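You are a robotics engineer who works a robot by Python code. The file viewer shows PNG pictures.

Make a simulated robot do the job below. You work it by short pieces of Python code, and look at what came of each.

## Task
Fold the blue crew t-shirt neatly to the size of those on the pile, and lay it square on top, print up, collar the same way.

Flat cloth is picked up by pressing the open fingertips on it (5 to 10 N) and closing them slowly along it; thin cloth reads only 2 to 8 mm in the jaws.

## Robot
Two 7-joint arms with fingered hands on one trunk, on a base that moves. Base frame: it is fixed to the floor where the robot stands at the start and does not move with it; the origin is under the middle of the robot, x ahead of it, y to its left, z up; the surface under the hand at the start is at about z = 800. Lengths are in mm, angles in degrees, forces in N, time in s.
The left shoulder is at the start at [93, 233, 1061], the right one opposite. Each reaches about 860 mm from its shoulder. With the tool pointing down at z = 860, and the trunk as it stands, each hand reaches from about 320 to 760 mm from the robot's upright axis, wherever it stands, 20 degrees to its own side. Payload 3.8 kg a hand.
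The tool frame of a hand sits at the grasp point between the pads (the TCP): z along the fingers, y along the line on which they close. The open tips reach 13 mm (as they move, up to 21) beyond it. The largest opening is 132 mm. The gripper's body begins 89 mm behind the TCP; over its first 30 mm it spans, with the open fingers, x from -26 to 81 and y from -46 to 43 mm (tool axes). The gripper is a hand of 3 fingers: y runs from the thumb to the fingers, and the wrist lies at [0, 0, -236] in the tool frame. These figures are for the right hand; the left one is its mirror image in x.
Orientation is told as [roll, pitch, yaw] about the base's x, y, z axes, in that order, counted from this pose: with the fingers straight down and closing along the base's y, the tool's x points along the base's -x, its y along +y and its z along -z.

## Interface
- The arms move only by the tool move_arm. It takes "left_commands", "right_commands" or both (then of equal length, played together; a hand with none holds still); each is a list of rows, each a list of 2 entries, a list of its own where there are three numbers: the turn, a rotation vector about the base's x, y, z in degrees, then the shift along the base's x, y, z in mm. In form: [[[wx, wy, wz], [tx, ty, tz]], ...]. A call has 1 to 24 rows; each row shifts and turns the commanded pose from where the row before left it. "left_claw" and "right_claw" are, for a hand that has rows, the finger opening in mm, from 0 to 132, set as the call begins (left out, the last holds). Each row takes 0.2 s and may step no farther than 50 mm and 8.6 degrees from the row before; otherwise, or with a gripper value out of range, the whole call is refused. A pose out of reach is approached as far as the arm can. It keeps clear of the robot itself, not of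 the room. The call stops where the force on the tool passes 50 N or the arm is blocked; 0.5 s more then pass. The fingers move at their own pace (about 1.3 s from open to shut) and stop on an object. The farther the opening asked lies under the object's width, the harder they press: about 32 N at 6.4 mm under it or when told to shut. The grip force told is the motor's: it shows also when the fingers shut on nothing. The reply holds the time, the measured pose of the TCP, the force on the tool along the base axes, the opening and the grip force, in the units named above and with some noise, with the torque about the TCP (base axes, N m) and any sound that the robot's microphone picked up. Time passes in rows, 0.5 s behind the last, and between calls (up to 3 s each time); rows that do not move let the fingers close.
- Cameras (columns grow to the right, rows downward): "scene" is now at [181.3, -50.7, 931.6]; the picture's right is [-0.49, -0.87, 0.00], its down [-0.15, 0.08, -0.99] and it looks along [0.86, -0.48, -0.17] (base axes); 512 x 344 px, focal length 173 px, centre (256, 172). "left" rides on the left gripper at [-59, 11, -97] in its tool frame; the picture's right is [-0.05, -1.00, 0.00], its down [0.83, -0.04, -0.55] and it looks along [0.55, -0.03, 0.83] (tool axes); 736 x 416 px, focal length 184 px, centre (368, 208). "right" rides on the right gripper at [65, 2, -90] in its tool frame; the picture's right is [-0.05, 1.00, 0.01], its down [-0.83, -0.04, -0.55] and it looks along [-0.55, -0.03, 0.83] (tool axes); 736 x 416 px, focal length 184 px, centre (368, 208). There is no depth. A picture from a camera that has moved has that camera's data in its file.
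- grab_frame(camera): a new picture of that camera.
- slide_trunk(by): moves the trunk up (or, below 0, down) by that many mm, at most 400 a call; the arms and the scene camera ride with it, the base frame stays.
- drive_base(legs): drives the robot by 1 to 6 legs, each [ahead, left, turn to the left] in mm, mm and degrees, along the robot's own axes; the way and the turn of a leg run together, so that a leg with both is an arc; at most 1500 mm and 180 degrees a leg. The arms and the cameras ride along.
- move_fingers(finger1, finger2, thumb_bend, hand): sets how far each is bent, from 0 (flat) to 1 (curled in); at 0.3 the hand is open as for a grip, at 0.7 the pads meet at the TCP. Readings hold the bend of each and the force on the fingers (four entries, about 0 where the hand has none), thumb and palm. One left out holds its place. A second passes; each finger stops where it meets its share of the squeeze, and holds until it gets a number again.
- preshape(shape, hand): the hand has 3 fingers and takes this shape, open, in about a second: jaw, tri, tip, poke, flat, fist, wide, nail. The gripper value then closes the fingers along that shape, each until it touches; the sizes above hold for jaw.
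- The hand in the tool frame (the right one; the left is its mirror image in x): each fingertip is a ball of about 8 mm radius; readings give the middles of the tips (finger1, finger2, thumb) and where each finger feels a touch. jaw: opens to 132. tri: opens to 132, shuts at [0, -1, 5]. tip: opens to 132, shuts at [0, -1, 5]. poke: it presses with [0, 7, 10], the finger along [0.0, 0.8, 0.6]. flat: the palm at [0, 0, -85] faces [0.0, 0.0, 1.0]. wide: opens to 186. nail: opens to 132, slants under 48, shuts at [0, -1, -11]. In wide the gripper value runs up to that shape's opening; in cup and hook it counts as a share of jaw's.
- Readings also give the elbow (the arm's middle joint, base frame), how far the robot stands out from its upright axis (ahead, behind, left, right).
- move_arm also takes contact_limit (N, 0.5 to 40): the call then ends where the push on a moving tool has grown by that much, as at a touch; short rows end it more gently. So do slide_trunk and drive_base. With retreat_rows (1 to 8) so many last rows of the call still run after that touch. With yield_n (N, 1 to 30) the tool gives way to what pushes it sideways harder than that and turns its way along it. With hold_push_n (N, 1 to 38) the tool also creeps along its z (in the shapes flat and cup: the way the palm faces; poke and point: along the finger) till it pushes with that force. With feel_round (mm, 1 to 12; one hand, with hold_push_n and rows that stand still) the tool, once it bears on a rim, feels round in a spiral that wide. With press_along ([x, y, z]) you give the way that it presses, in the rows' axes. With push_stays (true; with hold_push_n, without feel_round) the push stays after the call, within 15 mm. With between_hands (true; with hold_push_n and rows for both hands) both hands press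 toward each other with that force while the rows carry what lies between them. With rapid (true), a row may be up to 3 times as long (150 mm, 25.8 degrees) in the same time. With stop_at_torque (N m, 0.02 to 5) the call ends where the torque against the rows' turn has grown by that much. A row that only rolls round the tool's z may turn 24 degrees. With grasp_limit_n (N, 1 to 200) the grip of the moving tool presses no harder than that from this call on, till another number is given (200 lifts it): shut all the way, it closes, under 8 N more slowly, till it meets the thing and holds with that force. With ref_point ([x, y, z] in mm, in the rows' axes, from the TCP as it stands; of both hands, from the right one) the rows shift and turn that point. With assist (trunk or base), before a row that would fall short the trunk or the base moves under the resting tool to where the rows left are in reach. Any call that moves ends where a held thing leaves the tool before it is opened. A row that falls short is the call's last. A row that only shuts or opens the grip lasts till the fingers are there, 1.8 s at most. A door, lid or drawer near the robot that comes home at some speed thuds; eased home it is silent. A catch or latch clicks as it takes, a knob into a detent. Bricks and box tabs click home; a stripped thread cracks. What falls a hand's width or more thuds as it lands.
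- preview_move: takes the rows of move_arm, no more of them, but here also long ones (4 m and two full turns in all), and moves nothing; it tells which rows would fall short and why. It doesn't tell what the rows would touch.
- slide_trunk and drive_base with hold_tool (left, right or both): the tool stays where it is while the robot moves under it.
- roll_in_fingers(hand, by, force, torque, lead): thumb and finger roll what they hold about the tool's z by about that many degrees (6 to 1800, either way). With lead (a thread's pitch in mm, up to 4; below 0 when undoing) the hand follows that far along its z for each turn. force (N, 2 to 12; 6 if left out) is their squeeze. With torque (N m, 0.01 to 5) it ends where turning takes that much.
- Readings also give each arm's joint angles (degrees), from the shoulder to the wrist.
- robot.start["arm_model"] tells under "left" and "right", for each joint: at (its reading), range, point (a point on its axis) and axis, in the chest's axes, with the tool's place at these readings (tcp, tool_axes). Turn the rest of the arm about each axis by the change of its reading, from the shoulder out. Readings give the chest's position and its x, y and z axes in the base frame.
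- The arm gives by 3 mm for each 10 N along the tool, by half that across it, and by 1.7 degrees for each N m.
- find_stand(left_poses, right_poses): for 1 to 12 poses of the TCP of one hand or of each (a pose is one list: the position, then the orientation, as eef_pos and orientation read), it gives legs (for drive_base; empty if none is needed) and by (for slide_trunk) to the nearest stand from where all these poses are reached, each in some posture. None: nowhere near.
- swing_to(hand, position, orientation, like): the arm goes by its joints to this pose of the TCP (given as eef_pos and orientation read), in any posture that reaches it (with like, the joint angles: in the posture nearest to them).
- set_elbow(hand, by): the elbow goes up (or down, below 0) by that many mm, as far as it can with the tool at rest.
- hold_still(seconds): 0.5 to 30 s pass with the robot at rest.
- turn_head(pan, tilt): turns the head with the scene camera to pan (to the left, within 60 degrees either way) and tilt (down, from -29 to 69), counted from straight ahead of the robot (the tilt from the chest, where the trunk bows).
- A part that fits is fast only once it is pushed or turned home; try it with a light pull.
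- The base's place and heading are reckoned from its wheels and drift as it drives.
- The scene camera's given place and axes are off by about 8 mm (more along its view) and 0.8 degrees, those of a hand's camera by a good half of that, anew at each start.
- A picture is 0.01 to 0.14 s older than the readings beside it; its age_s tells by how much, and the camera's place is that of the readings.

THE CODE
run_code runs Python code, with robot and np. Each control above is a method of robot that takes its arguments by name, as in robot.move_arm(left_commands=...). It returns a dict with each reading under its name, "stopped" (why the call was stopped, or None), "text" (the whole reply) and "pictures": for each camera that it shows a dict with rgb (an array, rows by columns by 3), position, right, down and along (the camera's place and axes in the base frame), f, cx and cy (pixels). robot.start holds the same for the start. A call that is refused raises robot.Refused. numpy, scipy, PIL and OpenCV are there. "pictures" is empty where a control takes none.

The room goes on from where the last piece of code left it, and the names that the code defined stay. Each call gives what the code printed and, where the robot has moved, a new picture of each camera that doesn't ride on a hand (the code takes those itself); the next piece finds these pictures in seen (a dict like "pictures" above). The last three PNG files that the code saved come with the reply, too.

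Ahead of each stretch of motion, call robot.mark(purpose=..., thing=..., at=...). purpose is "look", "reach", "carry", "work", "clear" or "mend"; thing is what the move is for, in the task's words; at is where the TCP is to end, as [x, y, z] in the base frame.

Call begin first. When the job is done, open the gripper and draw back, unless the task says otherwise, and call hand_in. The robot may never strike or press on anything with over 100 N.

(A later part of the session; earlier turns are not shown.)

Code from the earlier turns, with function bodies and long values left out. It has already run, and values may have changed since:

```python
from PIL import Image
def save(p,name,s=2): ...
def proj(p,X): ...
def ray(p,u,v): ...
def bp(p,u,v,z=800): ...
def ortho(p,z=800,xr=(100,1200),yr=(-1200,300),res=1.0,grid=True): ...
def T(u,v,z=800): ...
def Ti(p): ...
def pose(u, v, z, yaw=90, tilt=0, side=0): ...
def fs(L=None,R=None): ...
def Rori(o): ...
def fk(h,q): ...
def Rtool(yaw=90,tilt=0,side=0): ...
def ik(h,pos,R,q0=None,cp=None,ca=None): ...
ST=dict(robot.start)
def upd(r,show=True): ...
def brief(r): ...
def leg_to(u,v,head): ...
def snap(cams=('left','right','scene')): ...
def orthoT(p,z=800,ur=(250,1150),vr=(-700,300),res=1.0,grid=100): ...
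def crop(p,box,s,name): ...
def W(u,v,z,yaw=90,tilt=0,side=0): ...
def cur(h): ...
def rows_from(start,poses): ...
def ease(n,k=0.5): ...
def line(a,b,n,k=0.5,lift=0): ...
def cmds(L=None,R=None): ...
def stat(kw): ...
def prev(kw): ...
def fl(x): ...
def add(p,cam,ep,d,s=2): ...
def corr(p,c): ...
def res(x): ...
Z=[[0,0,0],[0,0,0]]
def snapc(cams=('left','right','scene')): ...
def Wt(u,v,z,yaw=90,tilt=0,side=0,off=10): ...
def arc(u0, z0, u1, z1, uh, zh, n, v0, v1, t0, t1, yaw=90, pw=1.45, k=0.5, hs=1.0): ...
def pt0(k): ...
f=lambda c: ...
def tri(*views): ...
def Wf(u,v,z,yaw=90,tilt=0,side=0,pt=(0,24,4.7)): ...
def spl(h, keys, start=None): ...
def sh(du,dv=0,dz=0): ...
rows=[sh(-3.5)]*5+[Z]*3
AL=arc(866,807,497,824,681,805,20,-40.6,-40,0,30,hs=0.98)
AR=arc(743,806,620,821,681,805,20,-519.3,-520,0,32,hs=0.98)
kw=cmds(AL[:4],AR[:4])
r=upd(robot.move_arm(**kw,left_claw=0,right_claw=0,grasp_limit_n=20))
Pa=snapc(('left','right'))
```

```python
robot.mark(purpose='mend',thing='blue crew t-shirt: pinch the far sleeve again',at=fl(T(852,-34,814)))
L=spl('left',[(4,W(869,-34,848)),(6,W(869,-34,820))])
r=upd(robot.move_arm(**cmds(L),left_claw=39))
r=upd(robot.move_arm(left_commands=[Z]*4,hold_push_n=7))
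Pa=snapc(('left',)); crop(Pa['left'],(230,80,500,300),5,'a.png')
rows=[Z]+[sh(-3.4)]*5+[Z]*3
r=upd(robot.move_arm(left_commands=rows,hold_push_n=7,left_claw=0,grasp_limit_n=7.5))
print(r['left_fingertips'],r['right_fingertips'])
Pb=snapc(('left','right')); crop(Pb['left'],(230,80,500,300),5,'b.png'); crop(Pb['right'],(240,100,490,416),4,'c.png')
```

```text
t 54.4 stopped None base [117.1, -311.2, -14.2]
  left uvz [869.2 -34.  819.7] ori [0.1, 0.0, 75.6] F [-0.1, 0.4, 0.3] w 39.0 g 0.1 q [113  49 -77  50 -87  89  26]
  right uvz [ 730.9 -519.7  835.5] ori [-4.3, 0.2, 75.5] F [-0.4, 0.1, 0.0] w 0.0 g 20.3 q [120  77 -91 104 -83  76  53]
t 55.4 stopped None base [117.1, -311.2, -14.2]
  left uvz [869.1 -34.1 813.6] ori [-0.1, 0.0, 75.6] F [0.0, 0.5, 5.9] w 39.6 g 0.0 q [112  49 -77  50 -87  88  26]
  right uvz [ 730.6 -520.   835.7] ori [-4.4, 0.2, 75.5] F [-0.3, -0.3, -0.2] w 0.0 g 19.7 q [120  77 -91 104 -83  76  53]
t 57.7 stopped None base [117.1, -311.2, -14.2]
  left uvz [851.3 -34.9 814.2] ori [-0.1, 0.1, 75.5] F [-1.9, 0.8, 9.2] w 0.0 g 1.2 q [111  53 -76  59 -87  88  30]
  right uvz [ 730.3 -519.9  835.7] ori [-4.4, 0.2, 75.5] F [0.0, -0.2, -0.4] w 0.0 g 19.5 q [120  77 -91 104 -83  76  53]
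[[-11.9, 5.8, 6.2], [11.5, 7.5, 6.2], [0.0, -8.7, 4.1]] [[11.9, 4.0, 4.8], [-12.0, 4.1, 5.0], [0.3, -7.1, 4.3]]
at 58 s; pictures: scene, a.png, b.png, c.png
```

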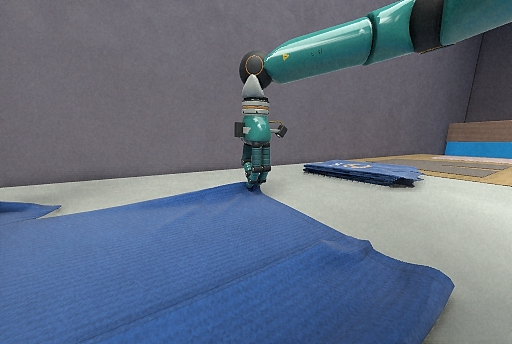

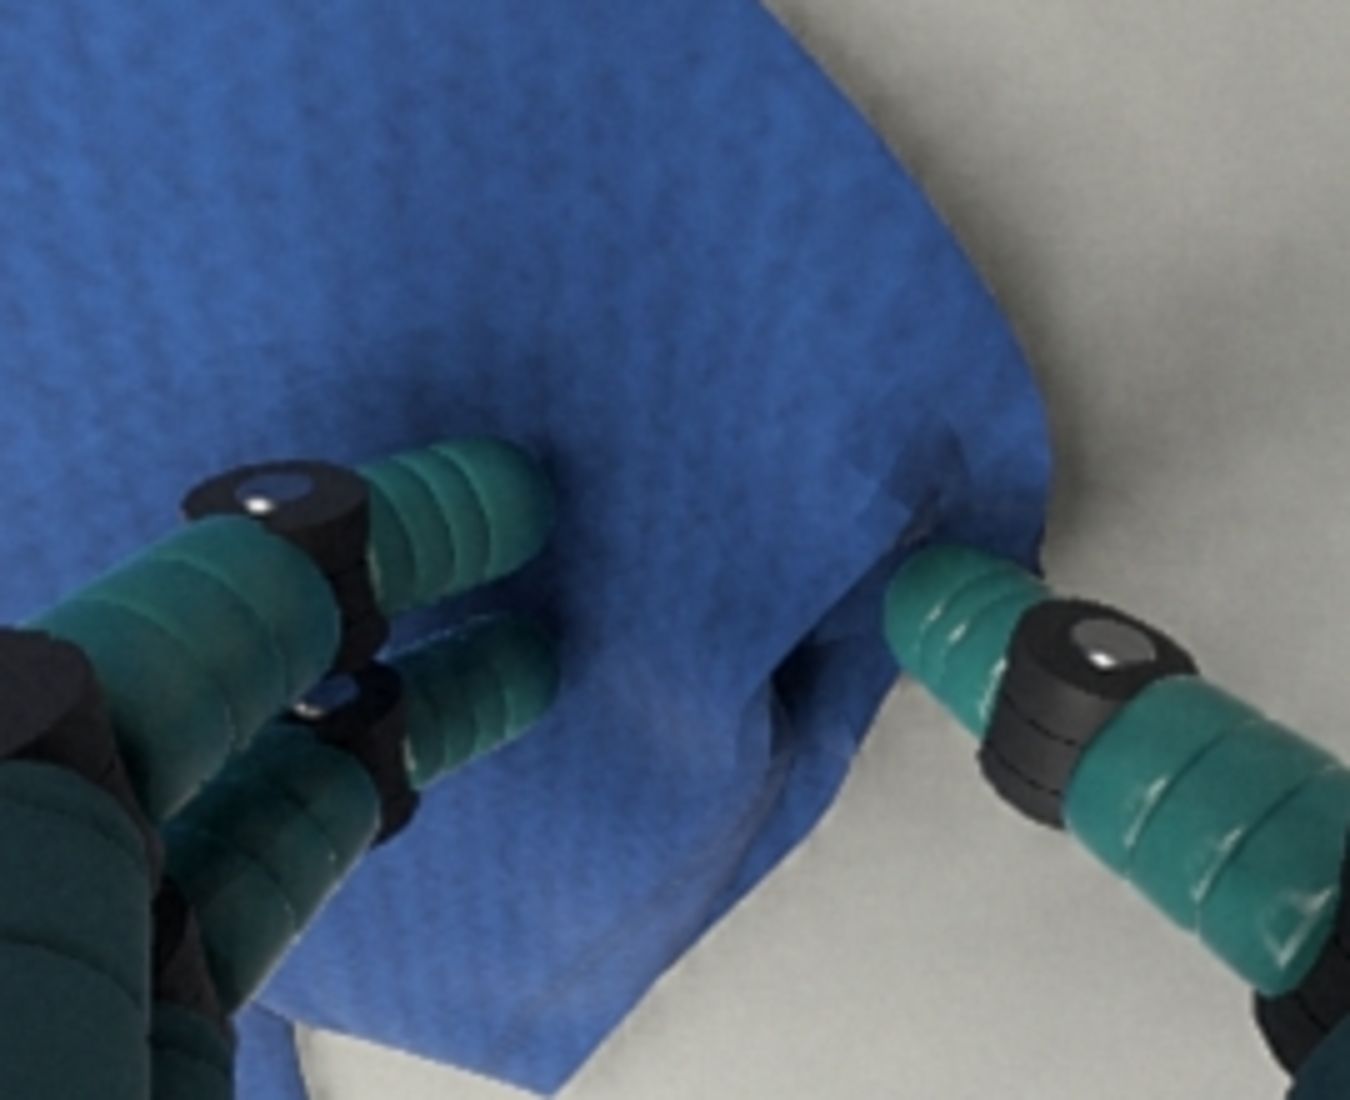

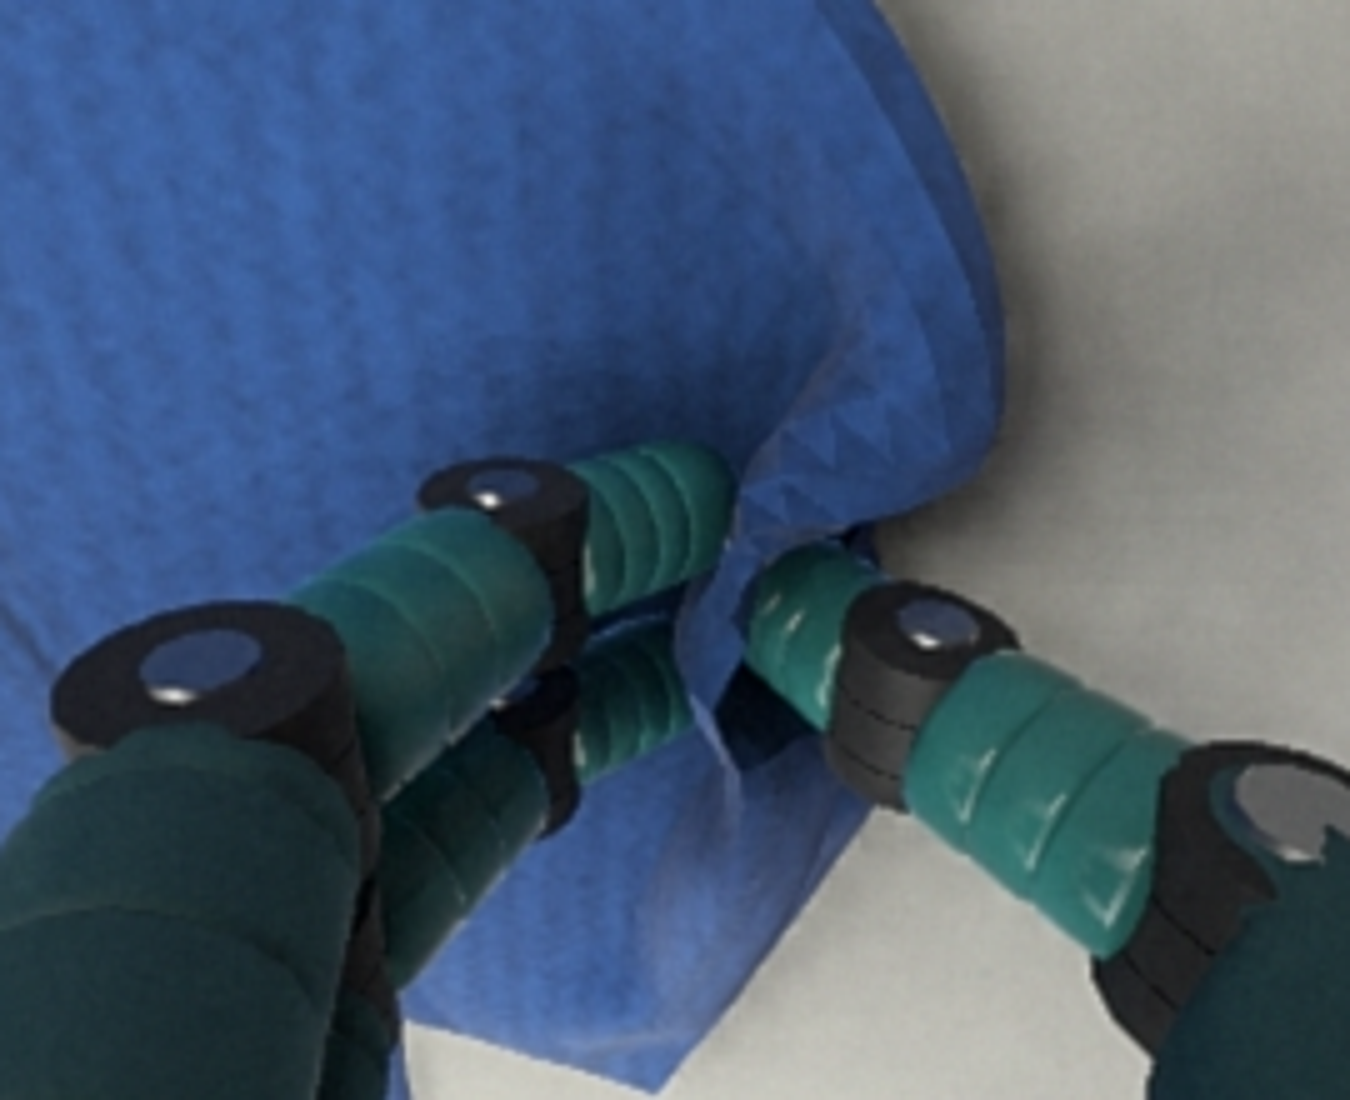

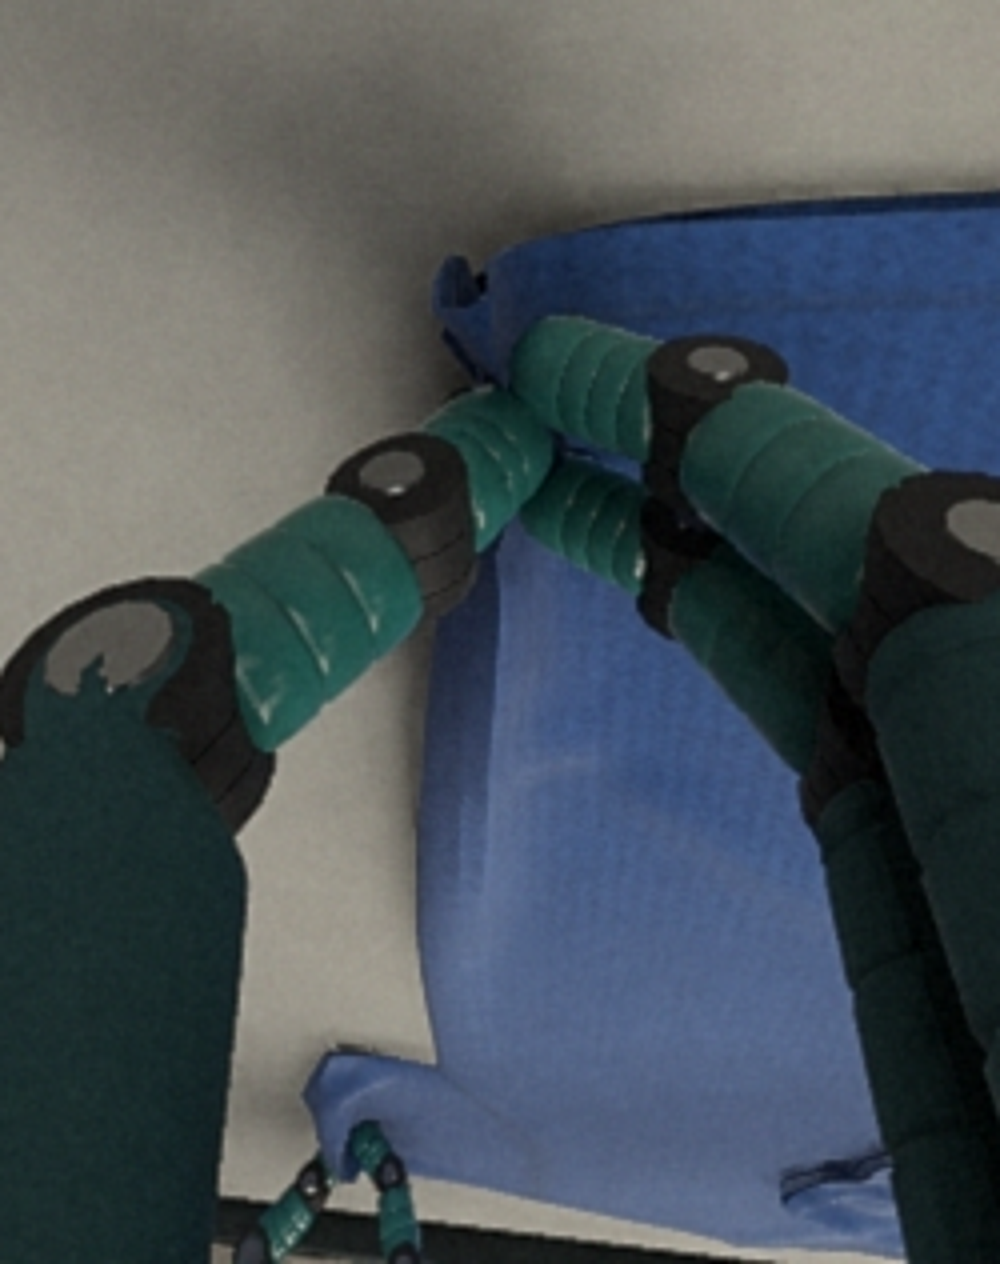

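```python
robot.mark(purpose='work',thing='blue crew t-shirt: fold the far side in',at=fl(T(620,-520,828)))
AL=arc(851,807,512,826,681,805,20,-35,-35,0,30,hs=0.98)
L=[cur('left')]+AL[:10]; Rr=[cur('right')]*5+AR[4:10]
kw=cmds(L,Rr); stat(kw); pv=robot.preview_move(**kw)['text']; print(pv)
r=upd(robot.move_arm(**kw,left_claw=0,right_claw=0,grasp_limit_n=15))
Pa=snapc()
save(Pa['left'],'a.png'); save(Pa['right'],'b.png')
```

```text
left_commands 11 max turn 1.9 max step 32.7
right_commands 11 max turn 2.1 max step 11.7
every row is in reach
left fingertips at the last pose, as now bent (base frame): [[657.0, -191.0, 970.0], [650.0, -214.0, 971.0], [668.0, -206.0, 976.0]]
right fingertips at the last pose, as now bent (base frame): [[531.0, -684.0, 870.0], [537.0, -661.0, 870.0], [544.0, -675.0, 874.0]]
t 60.5 stopped None base [117.1, -311.2, -14.2]
  left uvz [687.8 -34.  977.6] ori [-15.0, 0.1, 76.1] F [0.2, 0.2, -0.1] w 0.0 g 15.4 q [122  85 -67 117 -82  92  61]
  right uvz [ 685.8 -520.   875.6] ori [-16.1, -0.2, 75.7] F [-0.2, -0.1, 0.0] w 0.0 g 14.4 q [123  88 -88 125 -92  74  65]
at 61 s; pictures: scene, a.png, b.png
```

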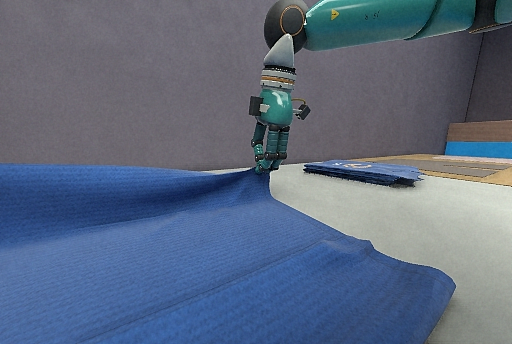

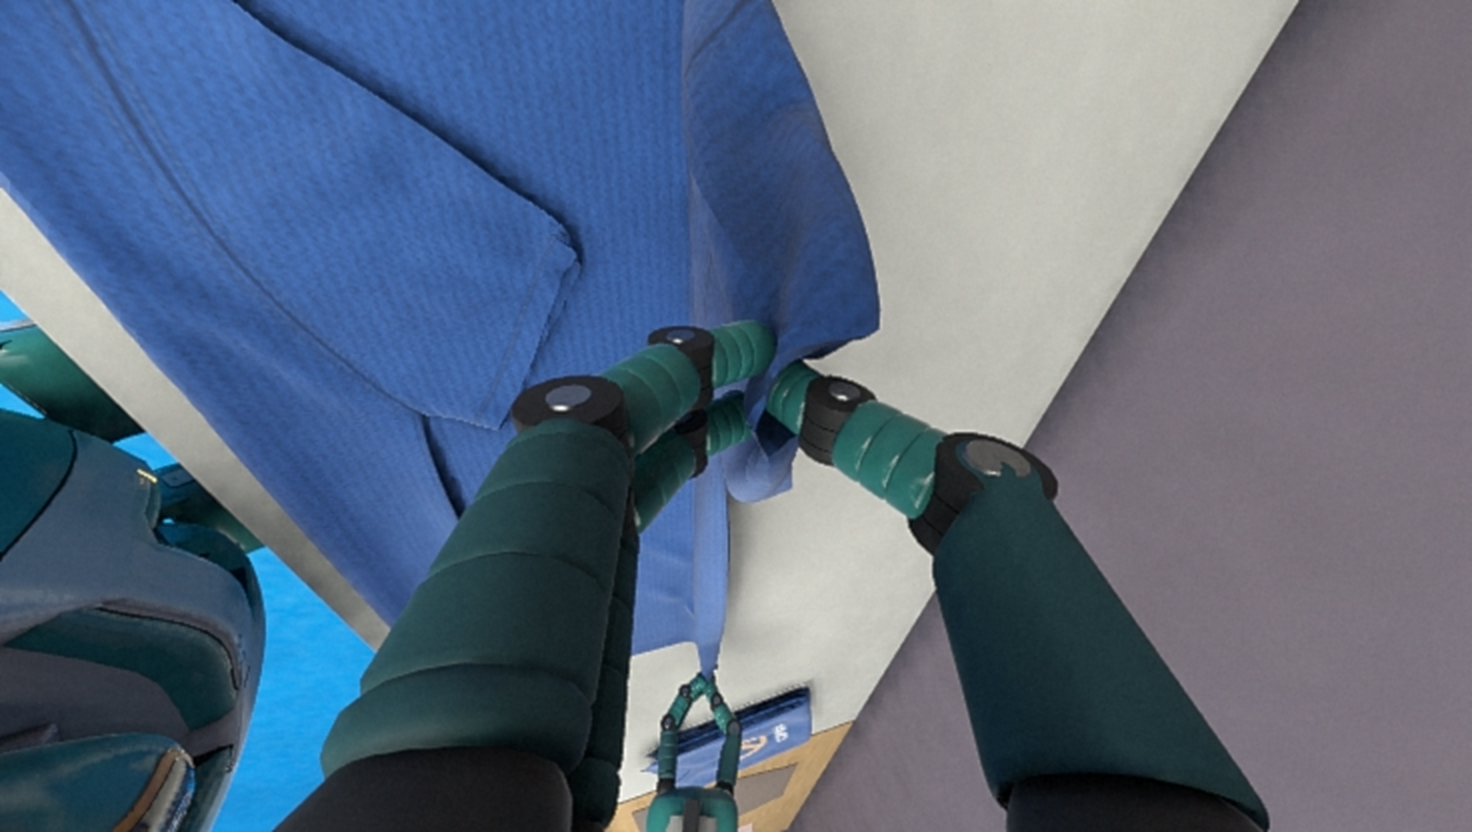

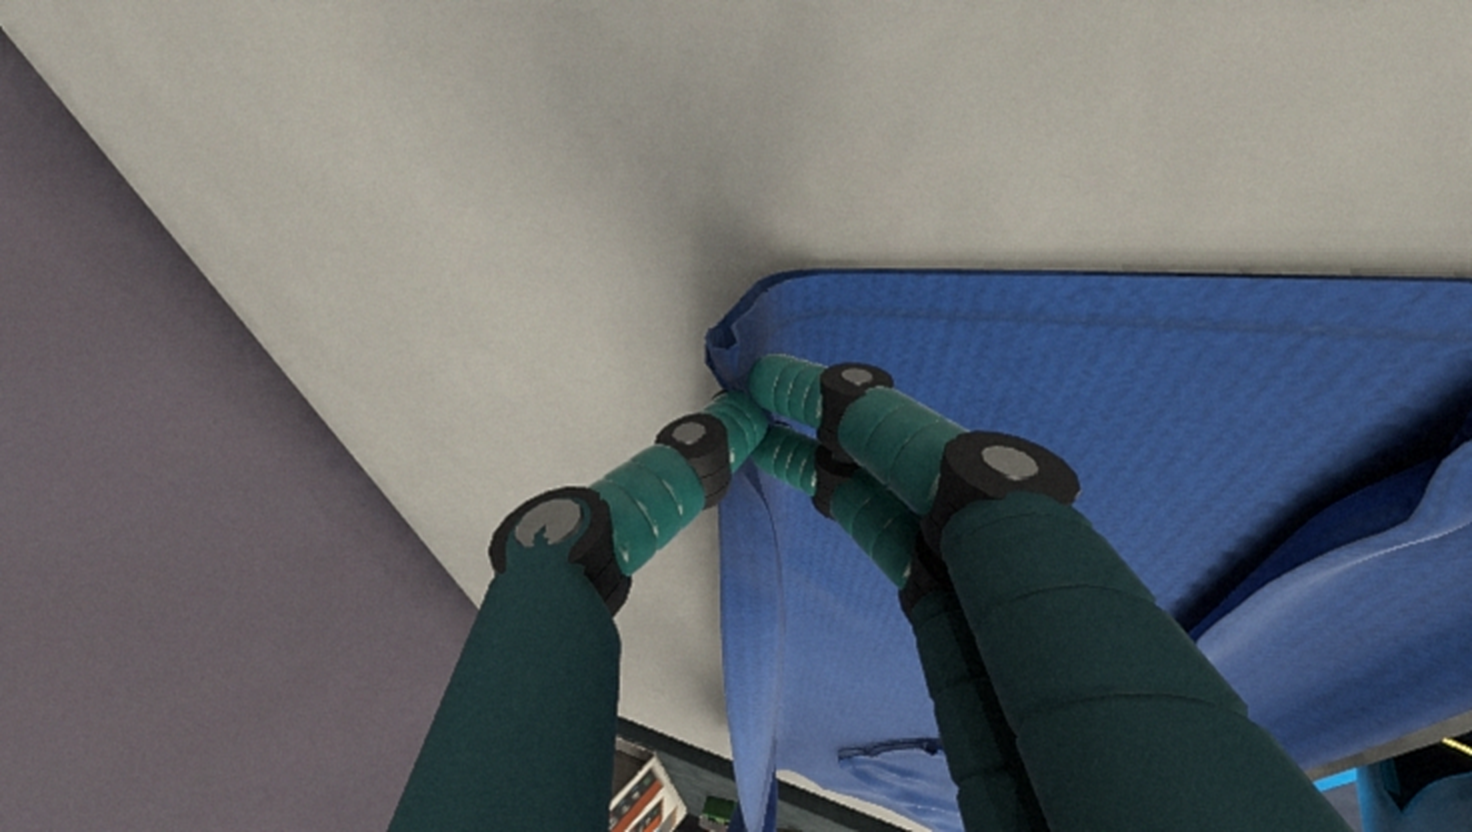

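```python
r=upd(robot.drive_base(legs=[[-150,0,0]],hold_tool='both'))
kw=cmds(AL[10:],AR[10:]); stat(kw); pv=robot.preview_move(**kw)['text']; print(pv)
if 'short' not in pv:
    r=upd(robot.move_arm(**kw))
    Pa=snapc()
    save(Pa['left'],'a.png'); save(Pa['right'],'b.png')
    Image.fromarray(np.vstack([orthoT(Pa[c],z=808,ur=(330,750),vr=(-620,220),res=0.65,grid=50) for c in('left','right')])).save('c.png')
```

```text
t 67.4 stopped None base [-31.8, -274.5, -14.0]
  left uvz [686.  -33.5 977.5] ori [-14.8, 0.0, 76.1] F [-0.3, 0.6, -0.4] w 0.0 g 15.3 q [122  66 -70  79 -90  92  41]
  right uvz [ 684.1 -518.6  875.1] ori [-16.1, -0.2, 75.8] F [-0.8, 0.4, -0.1] w 0.0 g 14.8 q [121  70 -88  88 -88  73  45]
left_commands 10 max turn 2.2 max step 31.7
right_commands 10 max turn 2.0 max step 11.8
every row is in reach
left fingertips at the last pose, as now bent (base frame): [[483.0, -147.0, 828.0], [477.0, -170.0, 828.0], [491.0, -161.0, 835.0]]
right fingertips at the last pose, as now bent (base frame): [[463.0, -667.0, 823.0], [469.0, -644.0, 823.0], [475.0, -658.0, 830.0]]
t 69.9 stopped None base [-31.9, -274.5, -14.0]
  left uvz [505.9 -35.  834.6] ori [-30.0, 0.2, 75.9] F [0.5, -0.1, 0.1] w 0.0 g 15.2 q [ 100   91  -73  142 -120   73   83]
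  right uvz [ 613.9 -519.9  829.6] ori [-31.9, 0.0, 75.8] F [-0.3, -0.1, 0.1] w 0.0 g 14.6 q [ 114   83  -90  121 -118   62   74]
at 70 s; pictures: scene, a.png, b.png, c.png
```

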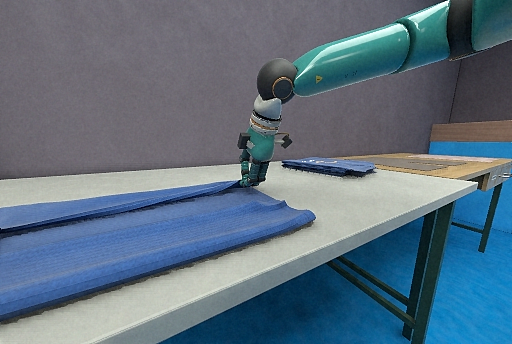

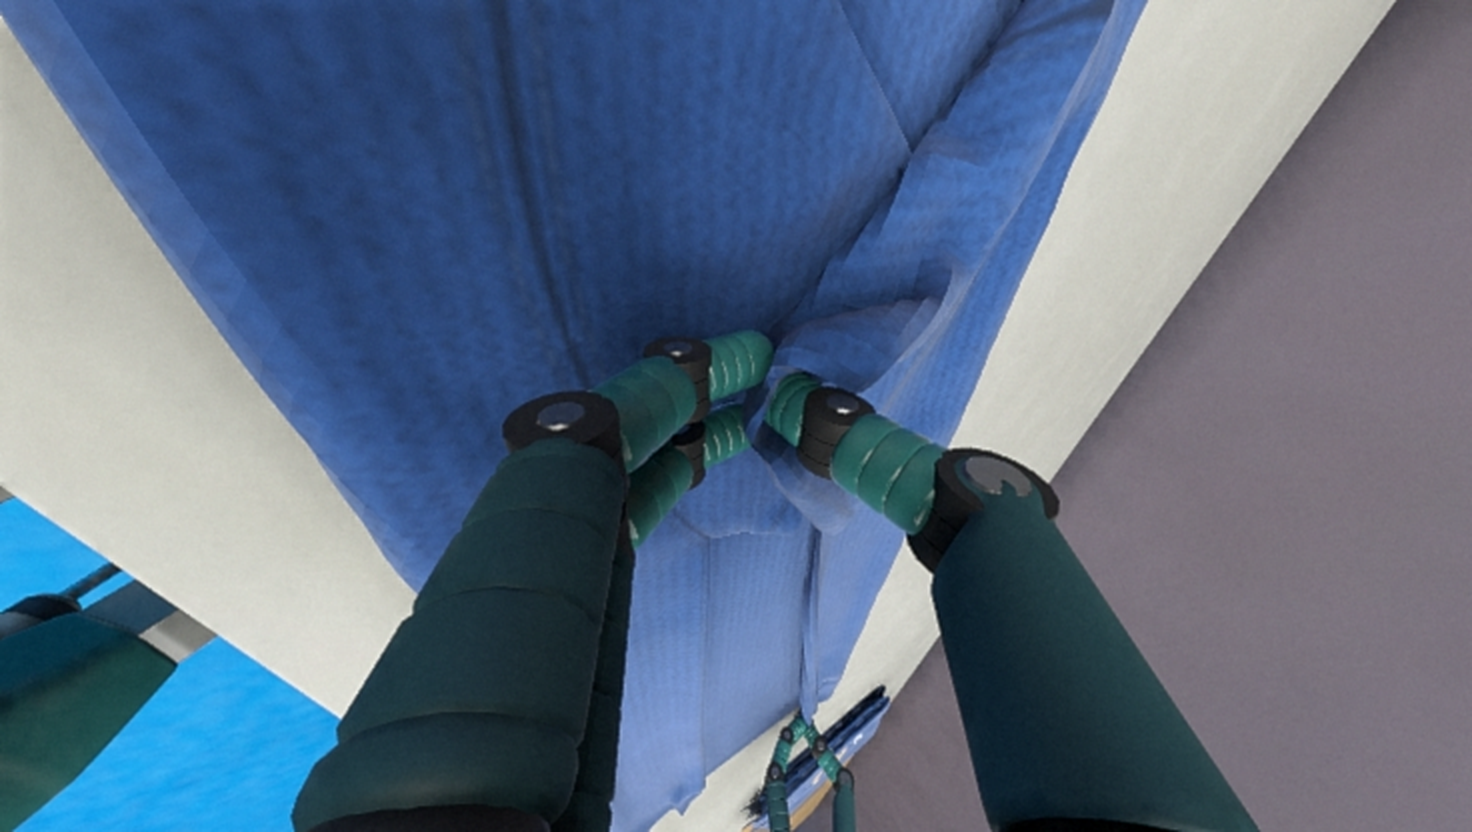

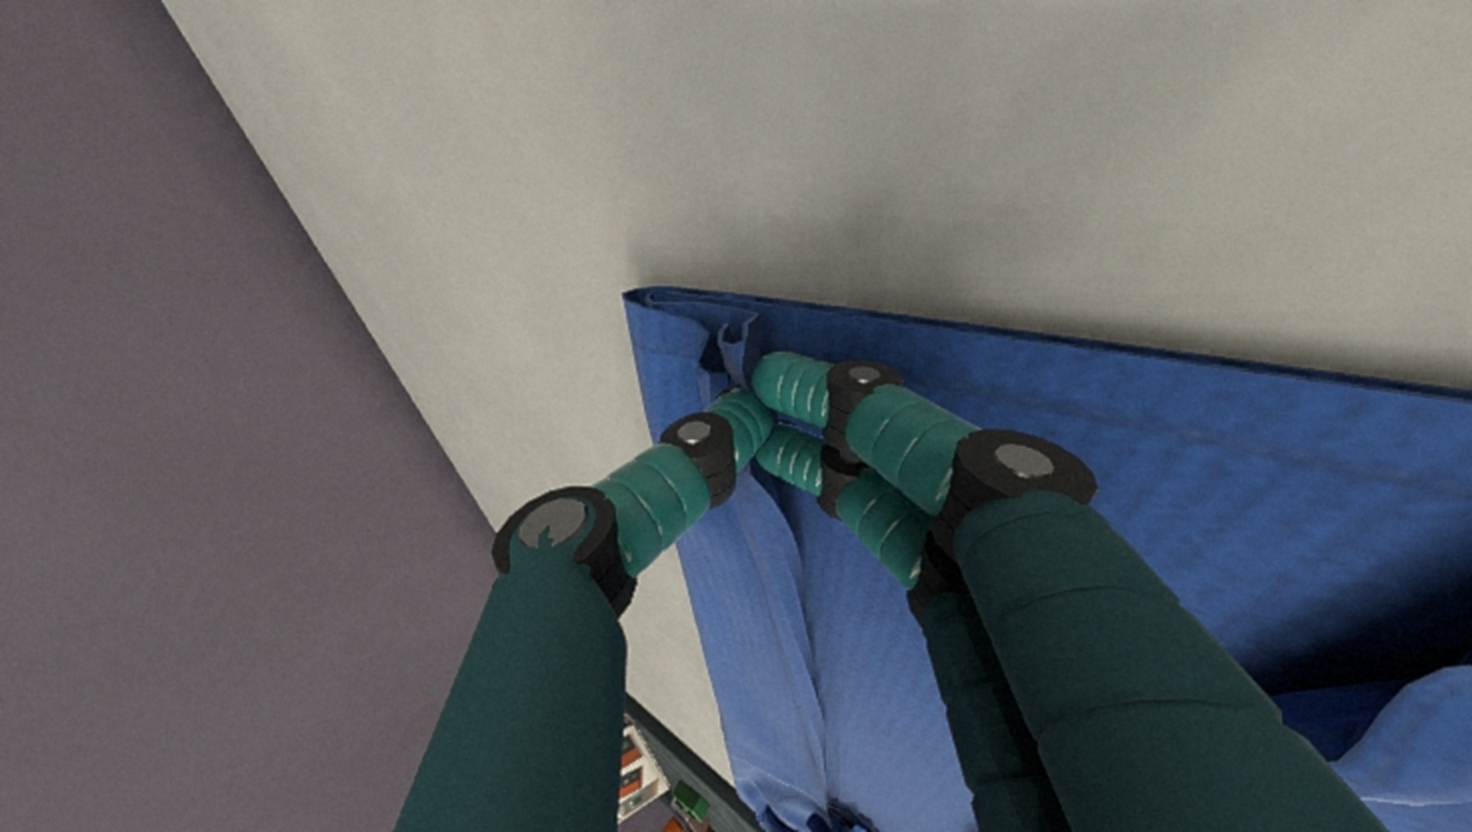

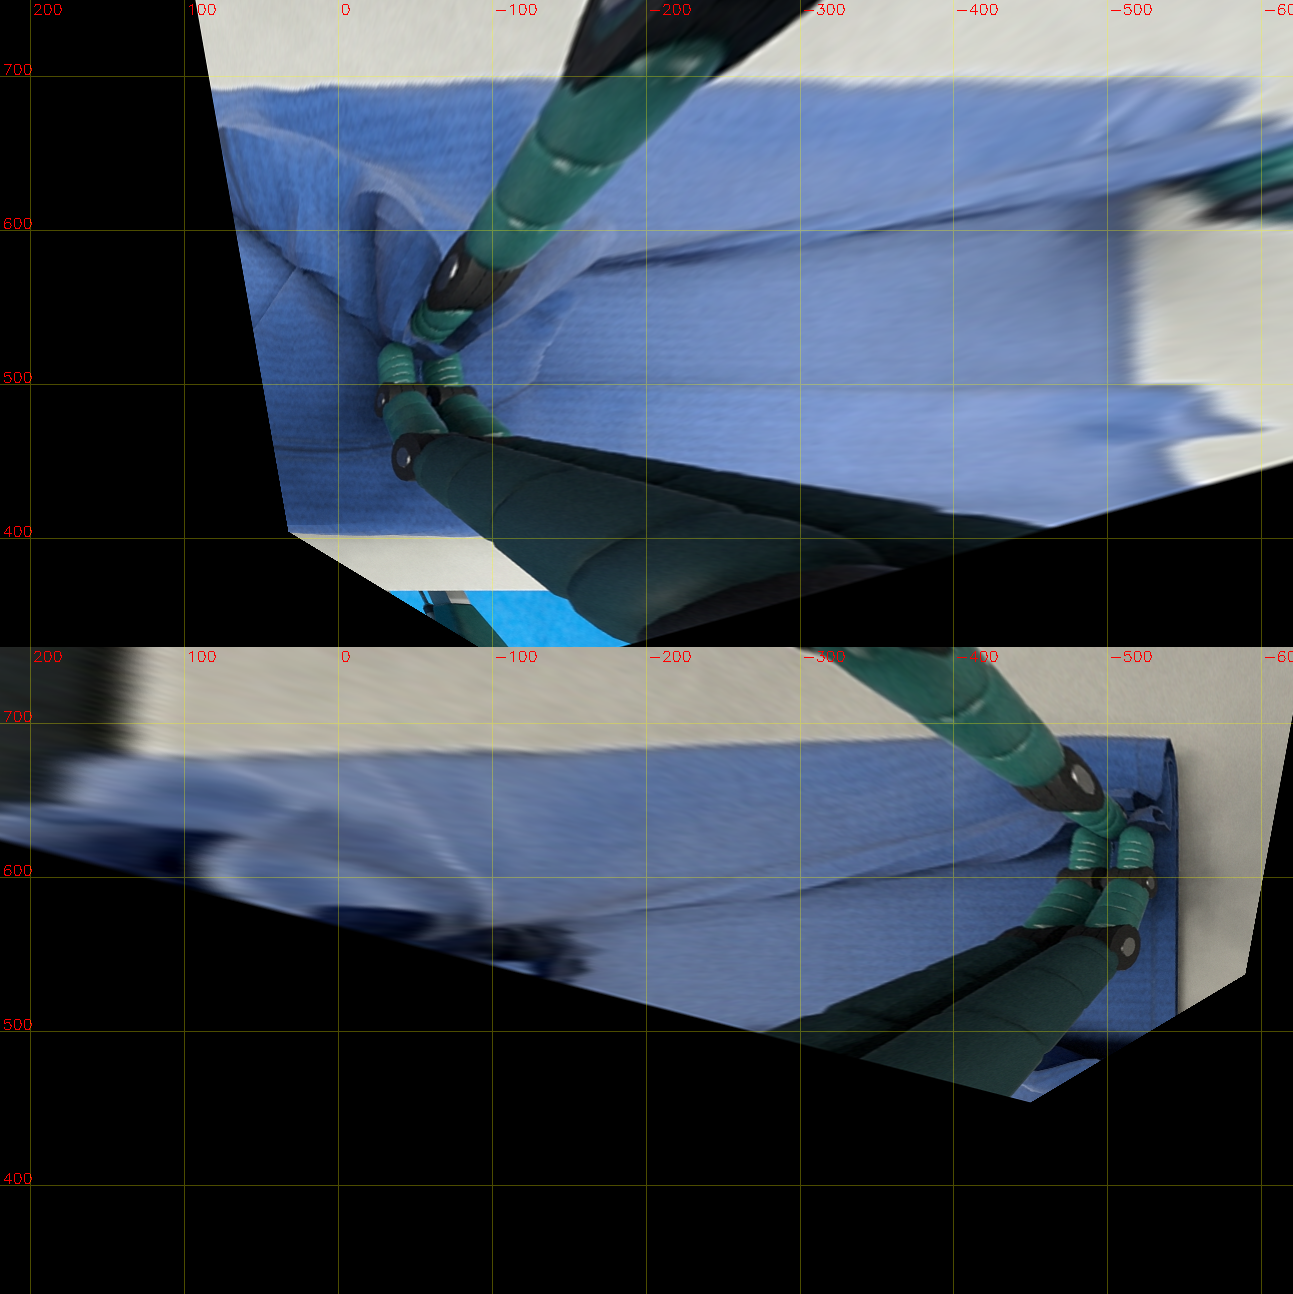

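```python
L=spl('left',[(4,Wt(506,-36,826,90,28))])
Rr=spl('right',[(4,Wt(594,-521,820,90,32))])
kw=cmds(L,Rr); stat(kw); pv=robot.preview_move(**kw)['text']; print(pv)
if 'short' not in pv:
    r=upd(robot.move_arm(**kw))
    Pa=snapc()
    crop(Pa['left'],(300,0,640,300),4,'a.png'); crop(Pa['right'],(260,100,480,416),4,'b.png')
    Image.fromarray(np.vstack([orthoT(Pa[c],z=814,ur=(330,750),vr=(-620,220),res=0.65,grid=50) for c in('left','right')])).save('c.png')
```

```text
left_commands 4 max turn 0.5 max step 1.2
right_commands 4 max turn 0.0 max step 6.3
every row is in reach
left fingertips at the last pose, as now bent (base frame): [[478.0, -147.0, 829.0], [472.0, -170.0, 828.0], [486.0, -161.0, 836.0]]
right fingertips at the last pose, as now bent (base frame): [[438.0, -662.0, 822.0], [444.0, -639.0, 822.0], [450.0, -653.0, 829.0]]
t 71.4 stopped None base [-31.9, -274.5, -14.0]
  left uvz [502.4 -36.  835.6] ori [-28.1, -0.2, 75.3] F [0.1, 0.1, -0.4] w 0.0 g 14.4 q [ 101   90  -73  141 -117   74   82]
  right uvz [ 588.5 -520.6  828.8] ori [-31.8, 0.0, 75.8] F [-0.3, 0.5, -0.5] w 0.0 g 14.6 q [ 114   86  -91  126 -120   63   78]
at 71 s; pictures: scene, a.png, b.png, c.png
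```

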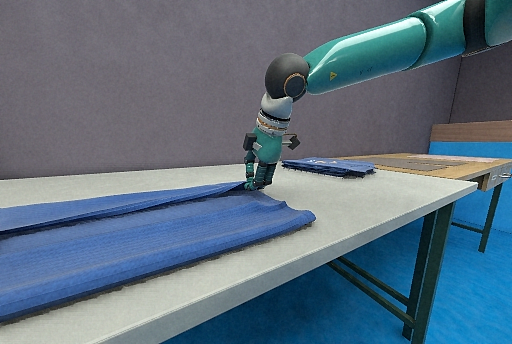

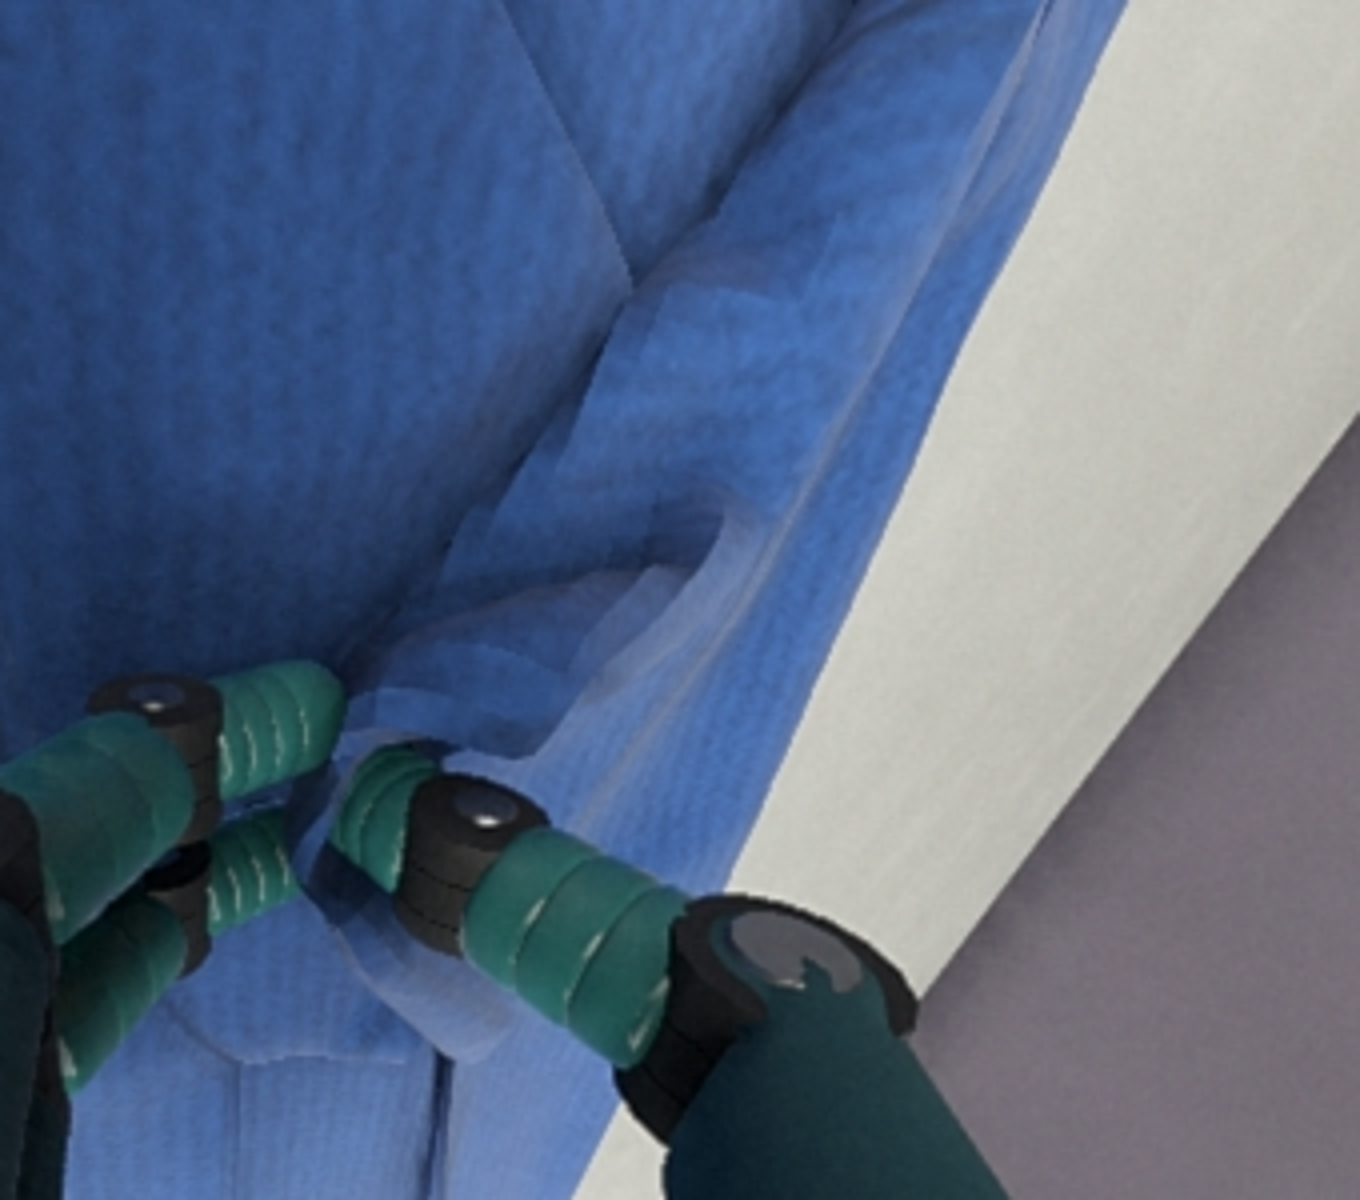

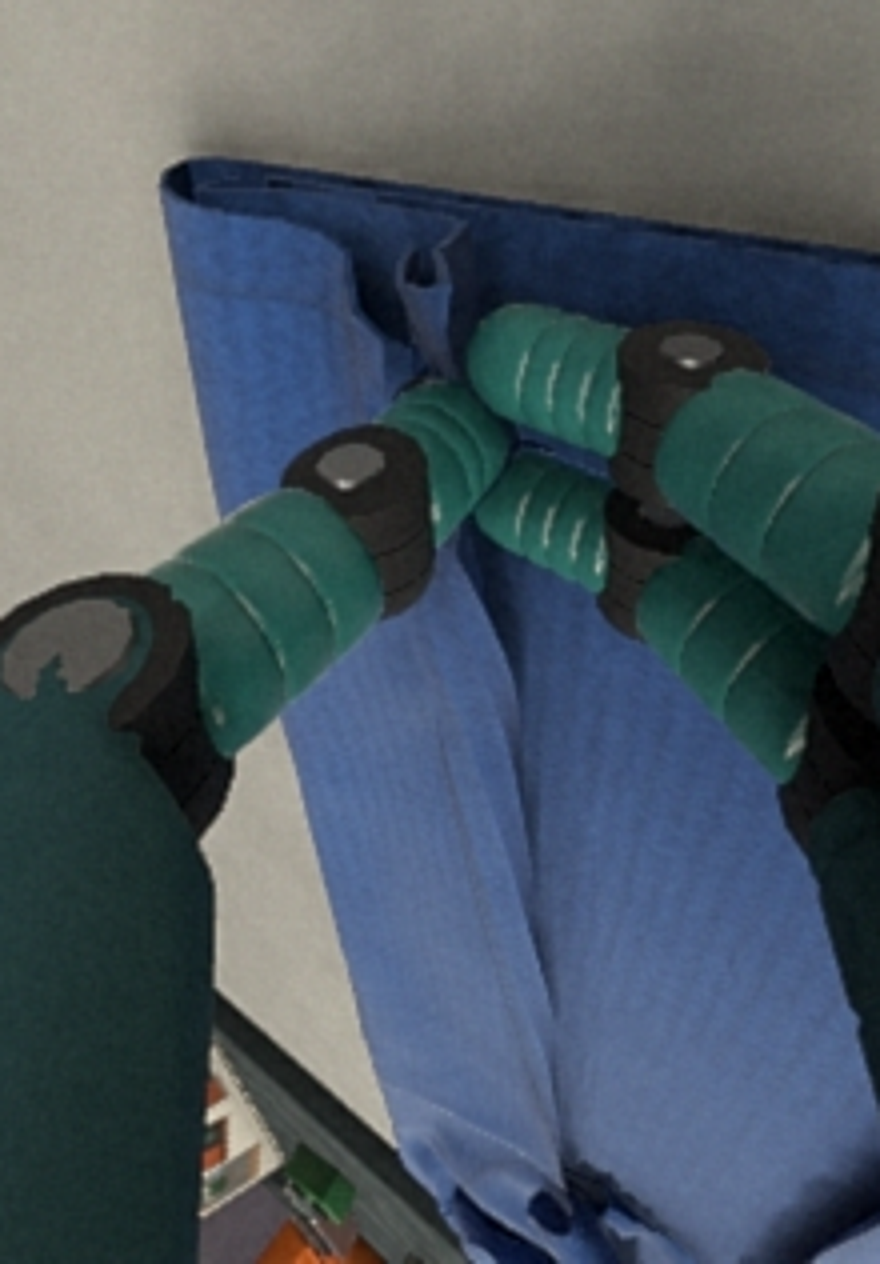

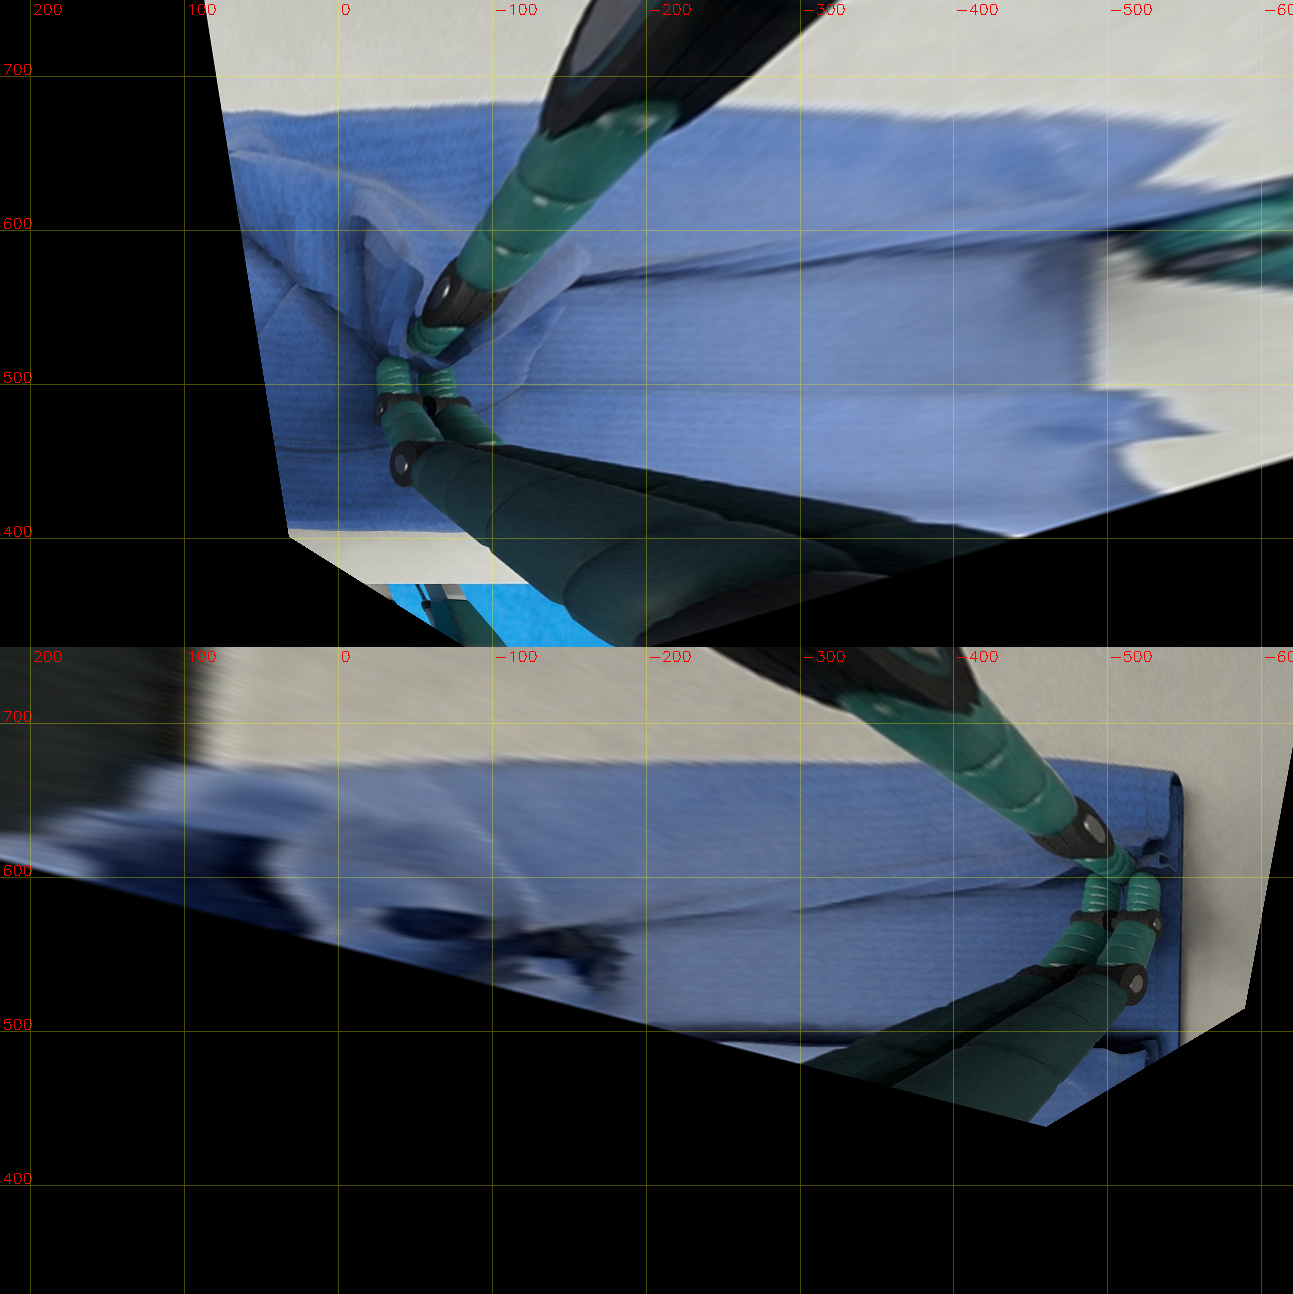

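```python
robot.mark(purpose='clear',thing='blue crew t-shirt',at=fl(T(540,-515,900)))
TB=(0,-25.5,4.2)
L=spl('left',[(3,W(503,-36,840,90,14)),(7,W(520,-34,872,90,0)),(12,W(540,-20,900,90,0))])
Rr=spl('right',[(3,W(594,-520,832,90,10)),(5,Wf(618,-519,823,90,-4,pt=TB)),(9,Wf(556,-517,821,90,-13,pt=TB)),(12,W(535,-515,895,90,0))])
kw=cmds(L,Rr); stat(kw); pv=robot.preview_move(**kw)['text']; print(pv)
if 'short' not in pv:
    r=upd(robot.move_arm(**kw,left_claw=34,right_claw=34))
    Pa=snapc()
    crop(Pa['left'],(260,0,600,300),4,'a.png'); crop(Pa['right'],(200,80,520,416),4,'b.png')
    Image.fromarray(np.vstack([orthoT(Pa[c],z=812,ur=(330,750),vr=(-620,220),res=0.65,grid=50) for c in('left','right')])).save('c.png')
```

```text
left_commands 12 max turn 4.7 max step 11.3
right_commands 12 max turn 7.3 max step 30.0
every row is in reach
left fingertips at the last pose, as now bent (base frame): [[516.0, -140.0, 895.0], [509.0, -163.0, 895.0], [526.0, -155.0, 896.0]]
right fingertips at the last pose, as now bent (base frame): [[385.0, -643.0, 889.0], [391.0, -619.0, 889.0], [398.0, -634.0, 890.0]]
t 74.4 stopped None base [-31.9, -274.5, -14.0]
  left uvz [539.9 -20.1 899.7] ori [-0.1, 0.0, 75.7] F [0.2, -0.2, -0.3] w 36.0 g 0.0 q [114  80 -71 107 -78  93  53]
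  right uvz [ 535.5 -516.   894.1] ori [-0.2, 0.0, 75.4] F [-0.5, -0.3, -0.4] w 33.8 g 0.0 q [126  81 -88 109 -75  85  55]
at 74 s; pictures: scene, a.png, b.png, c.png
```

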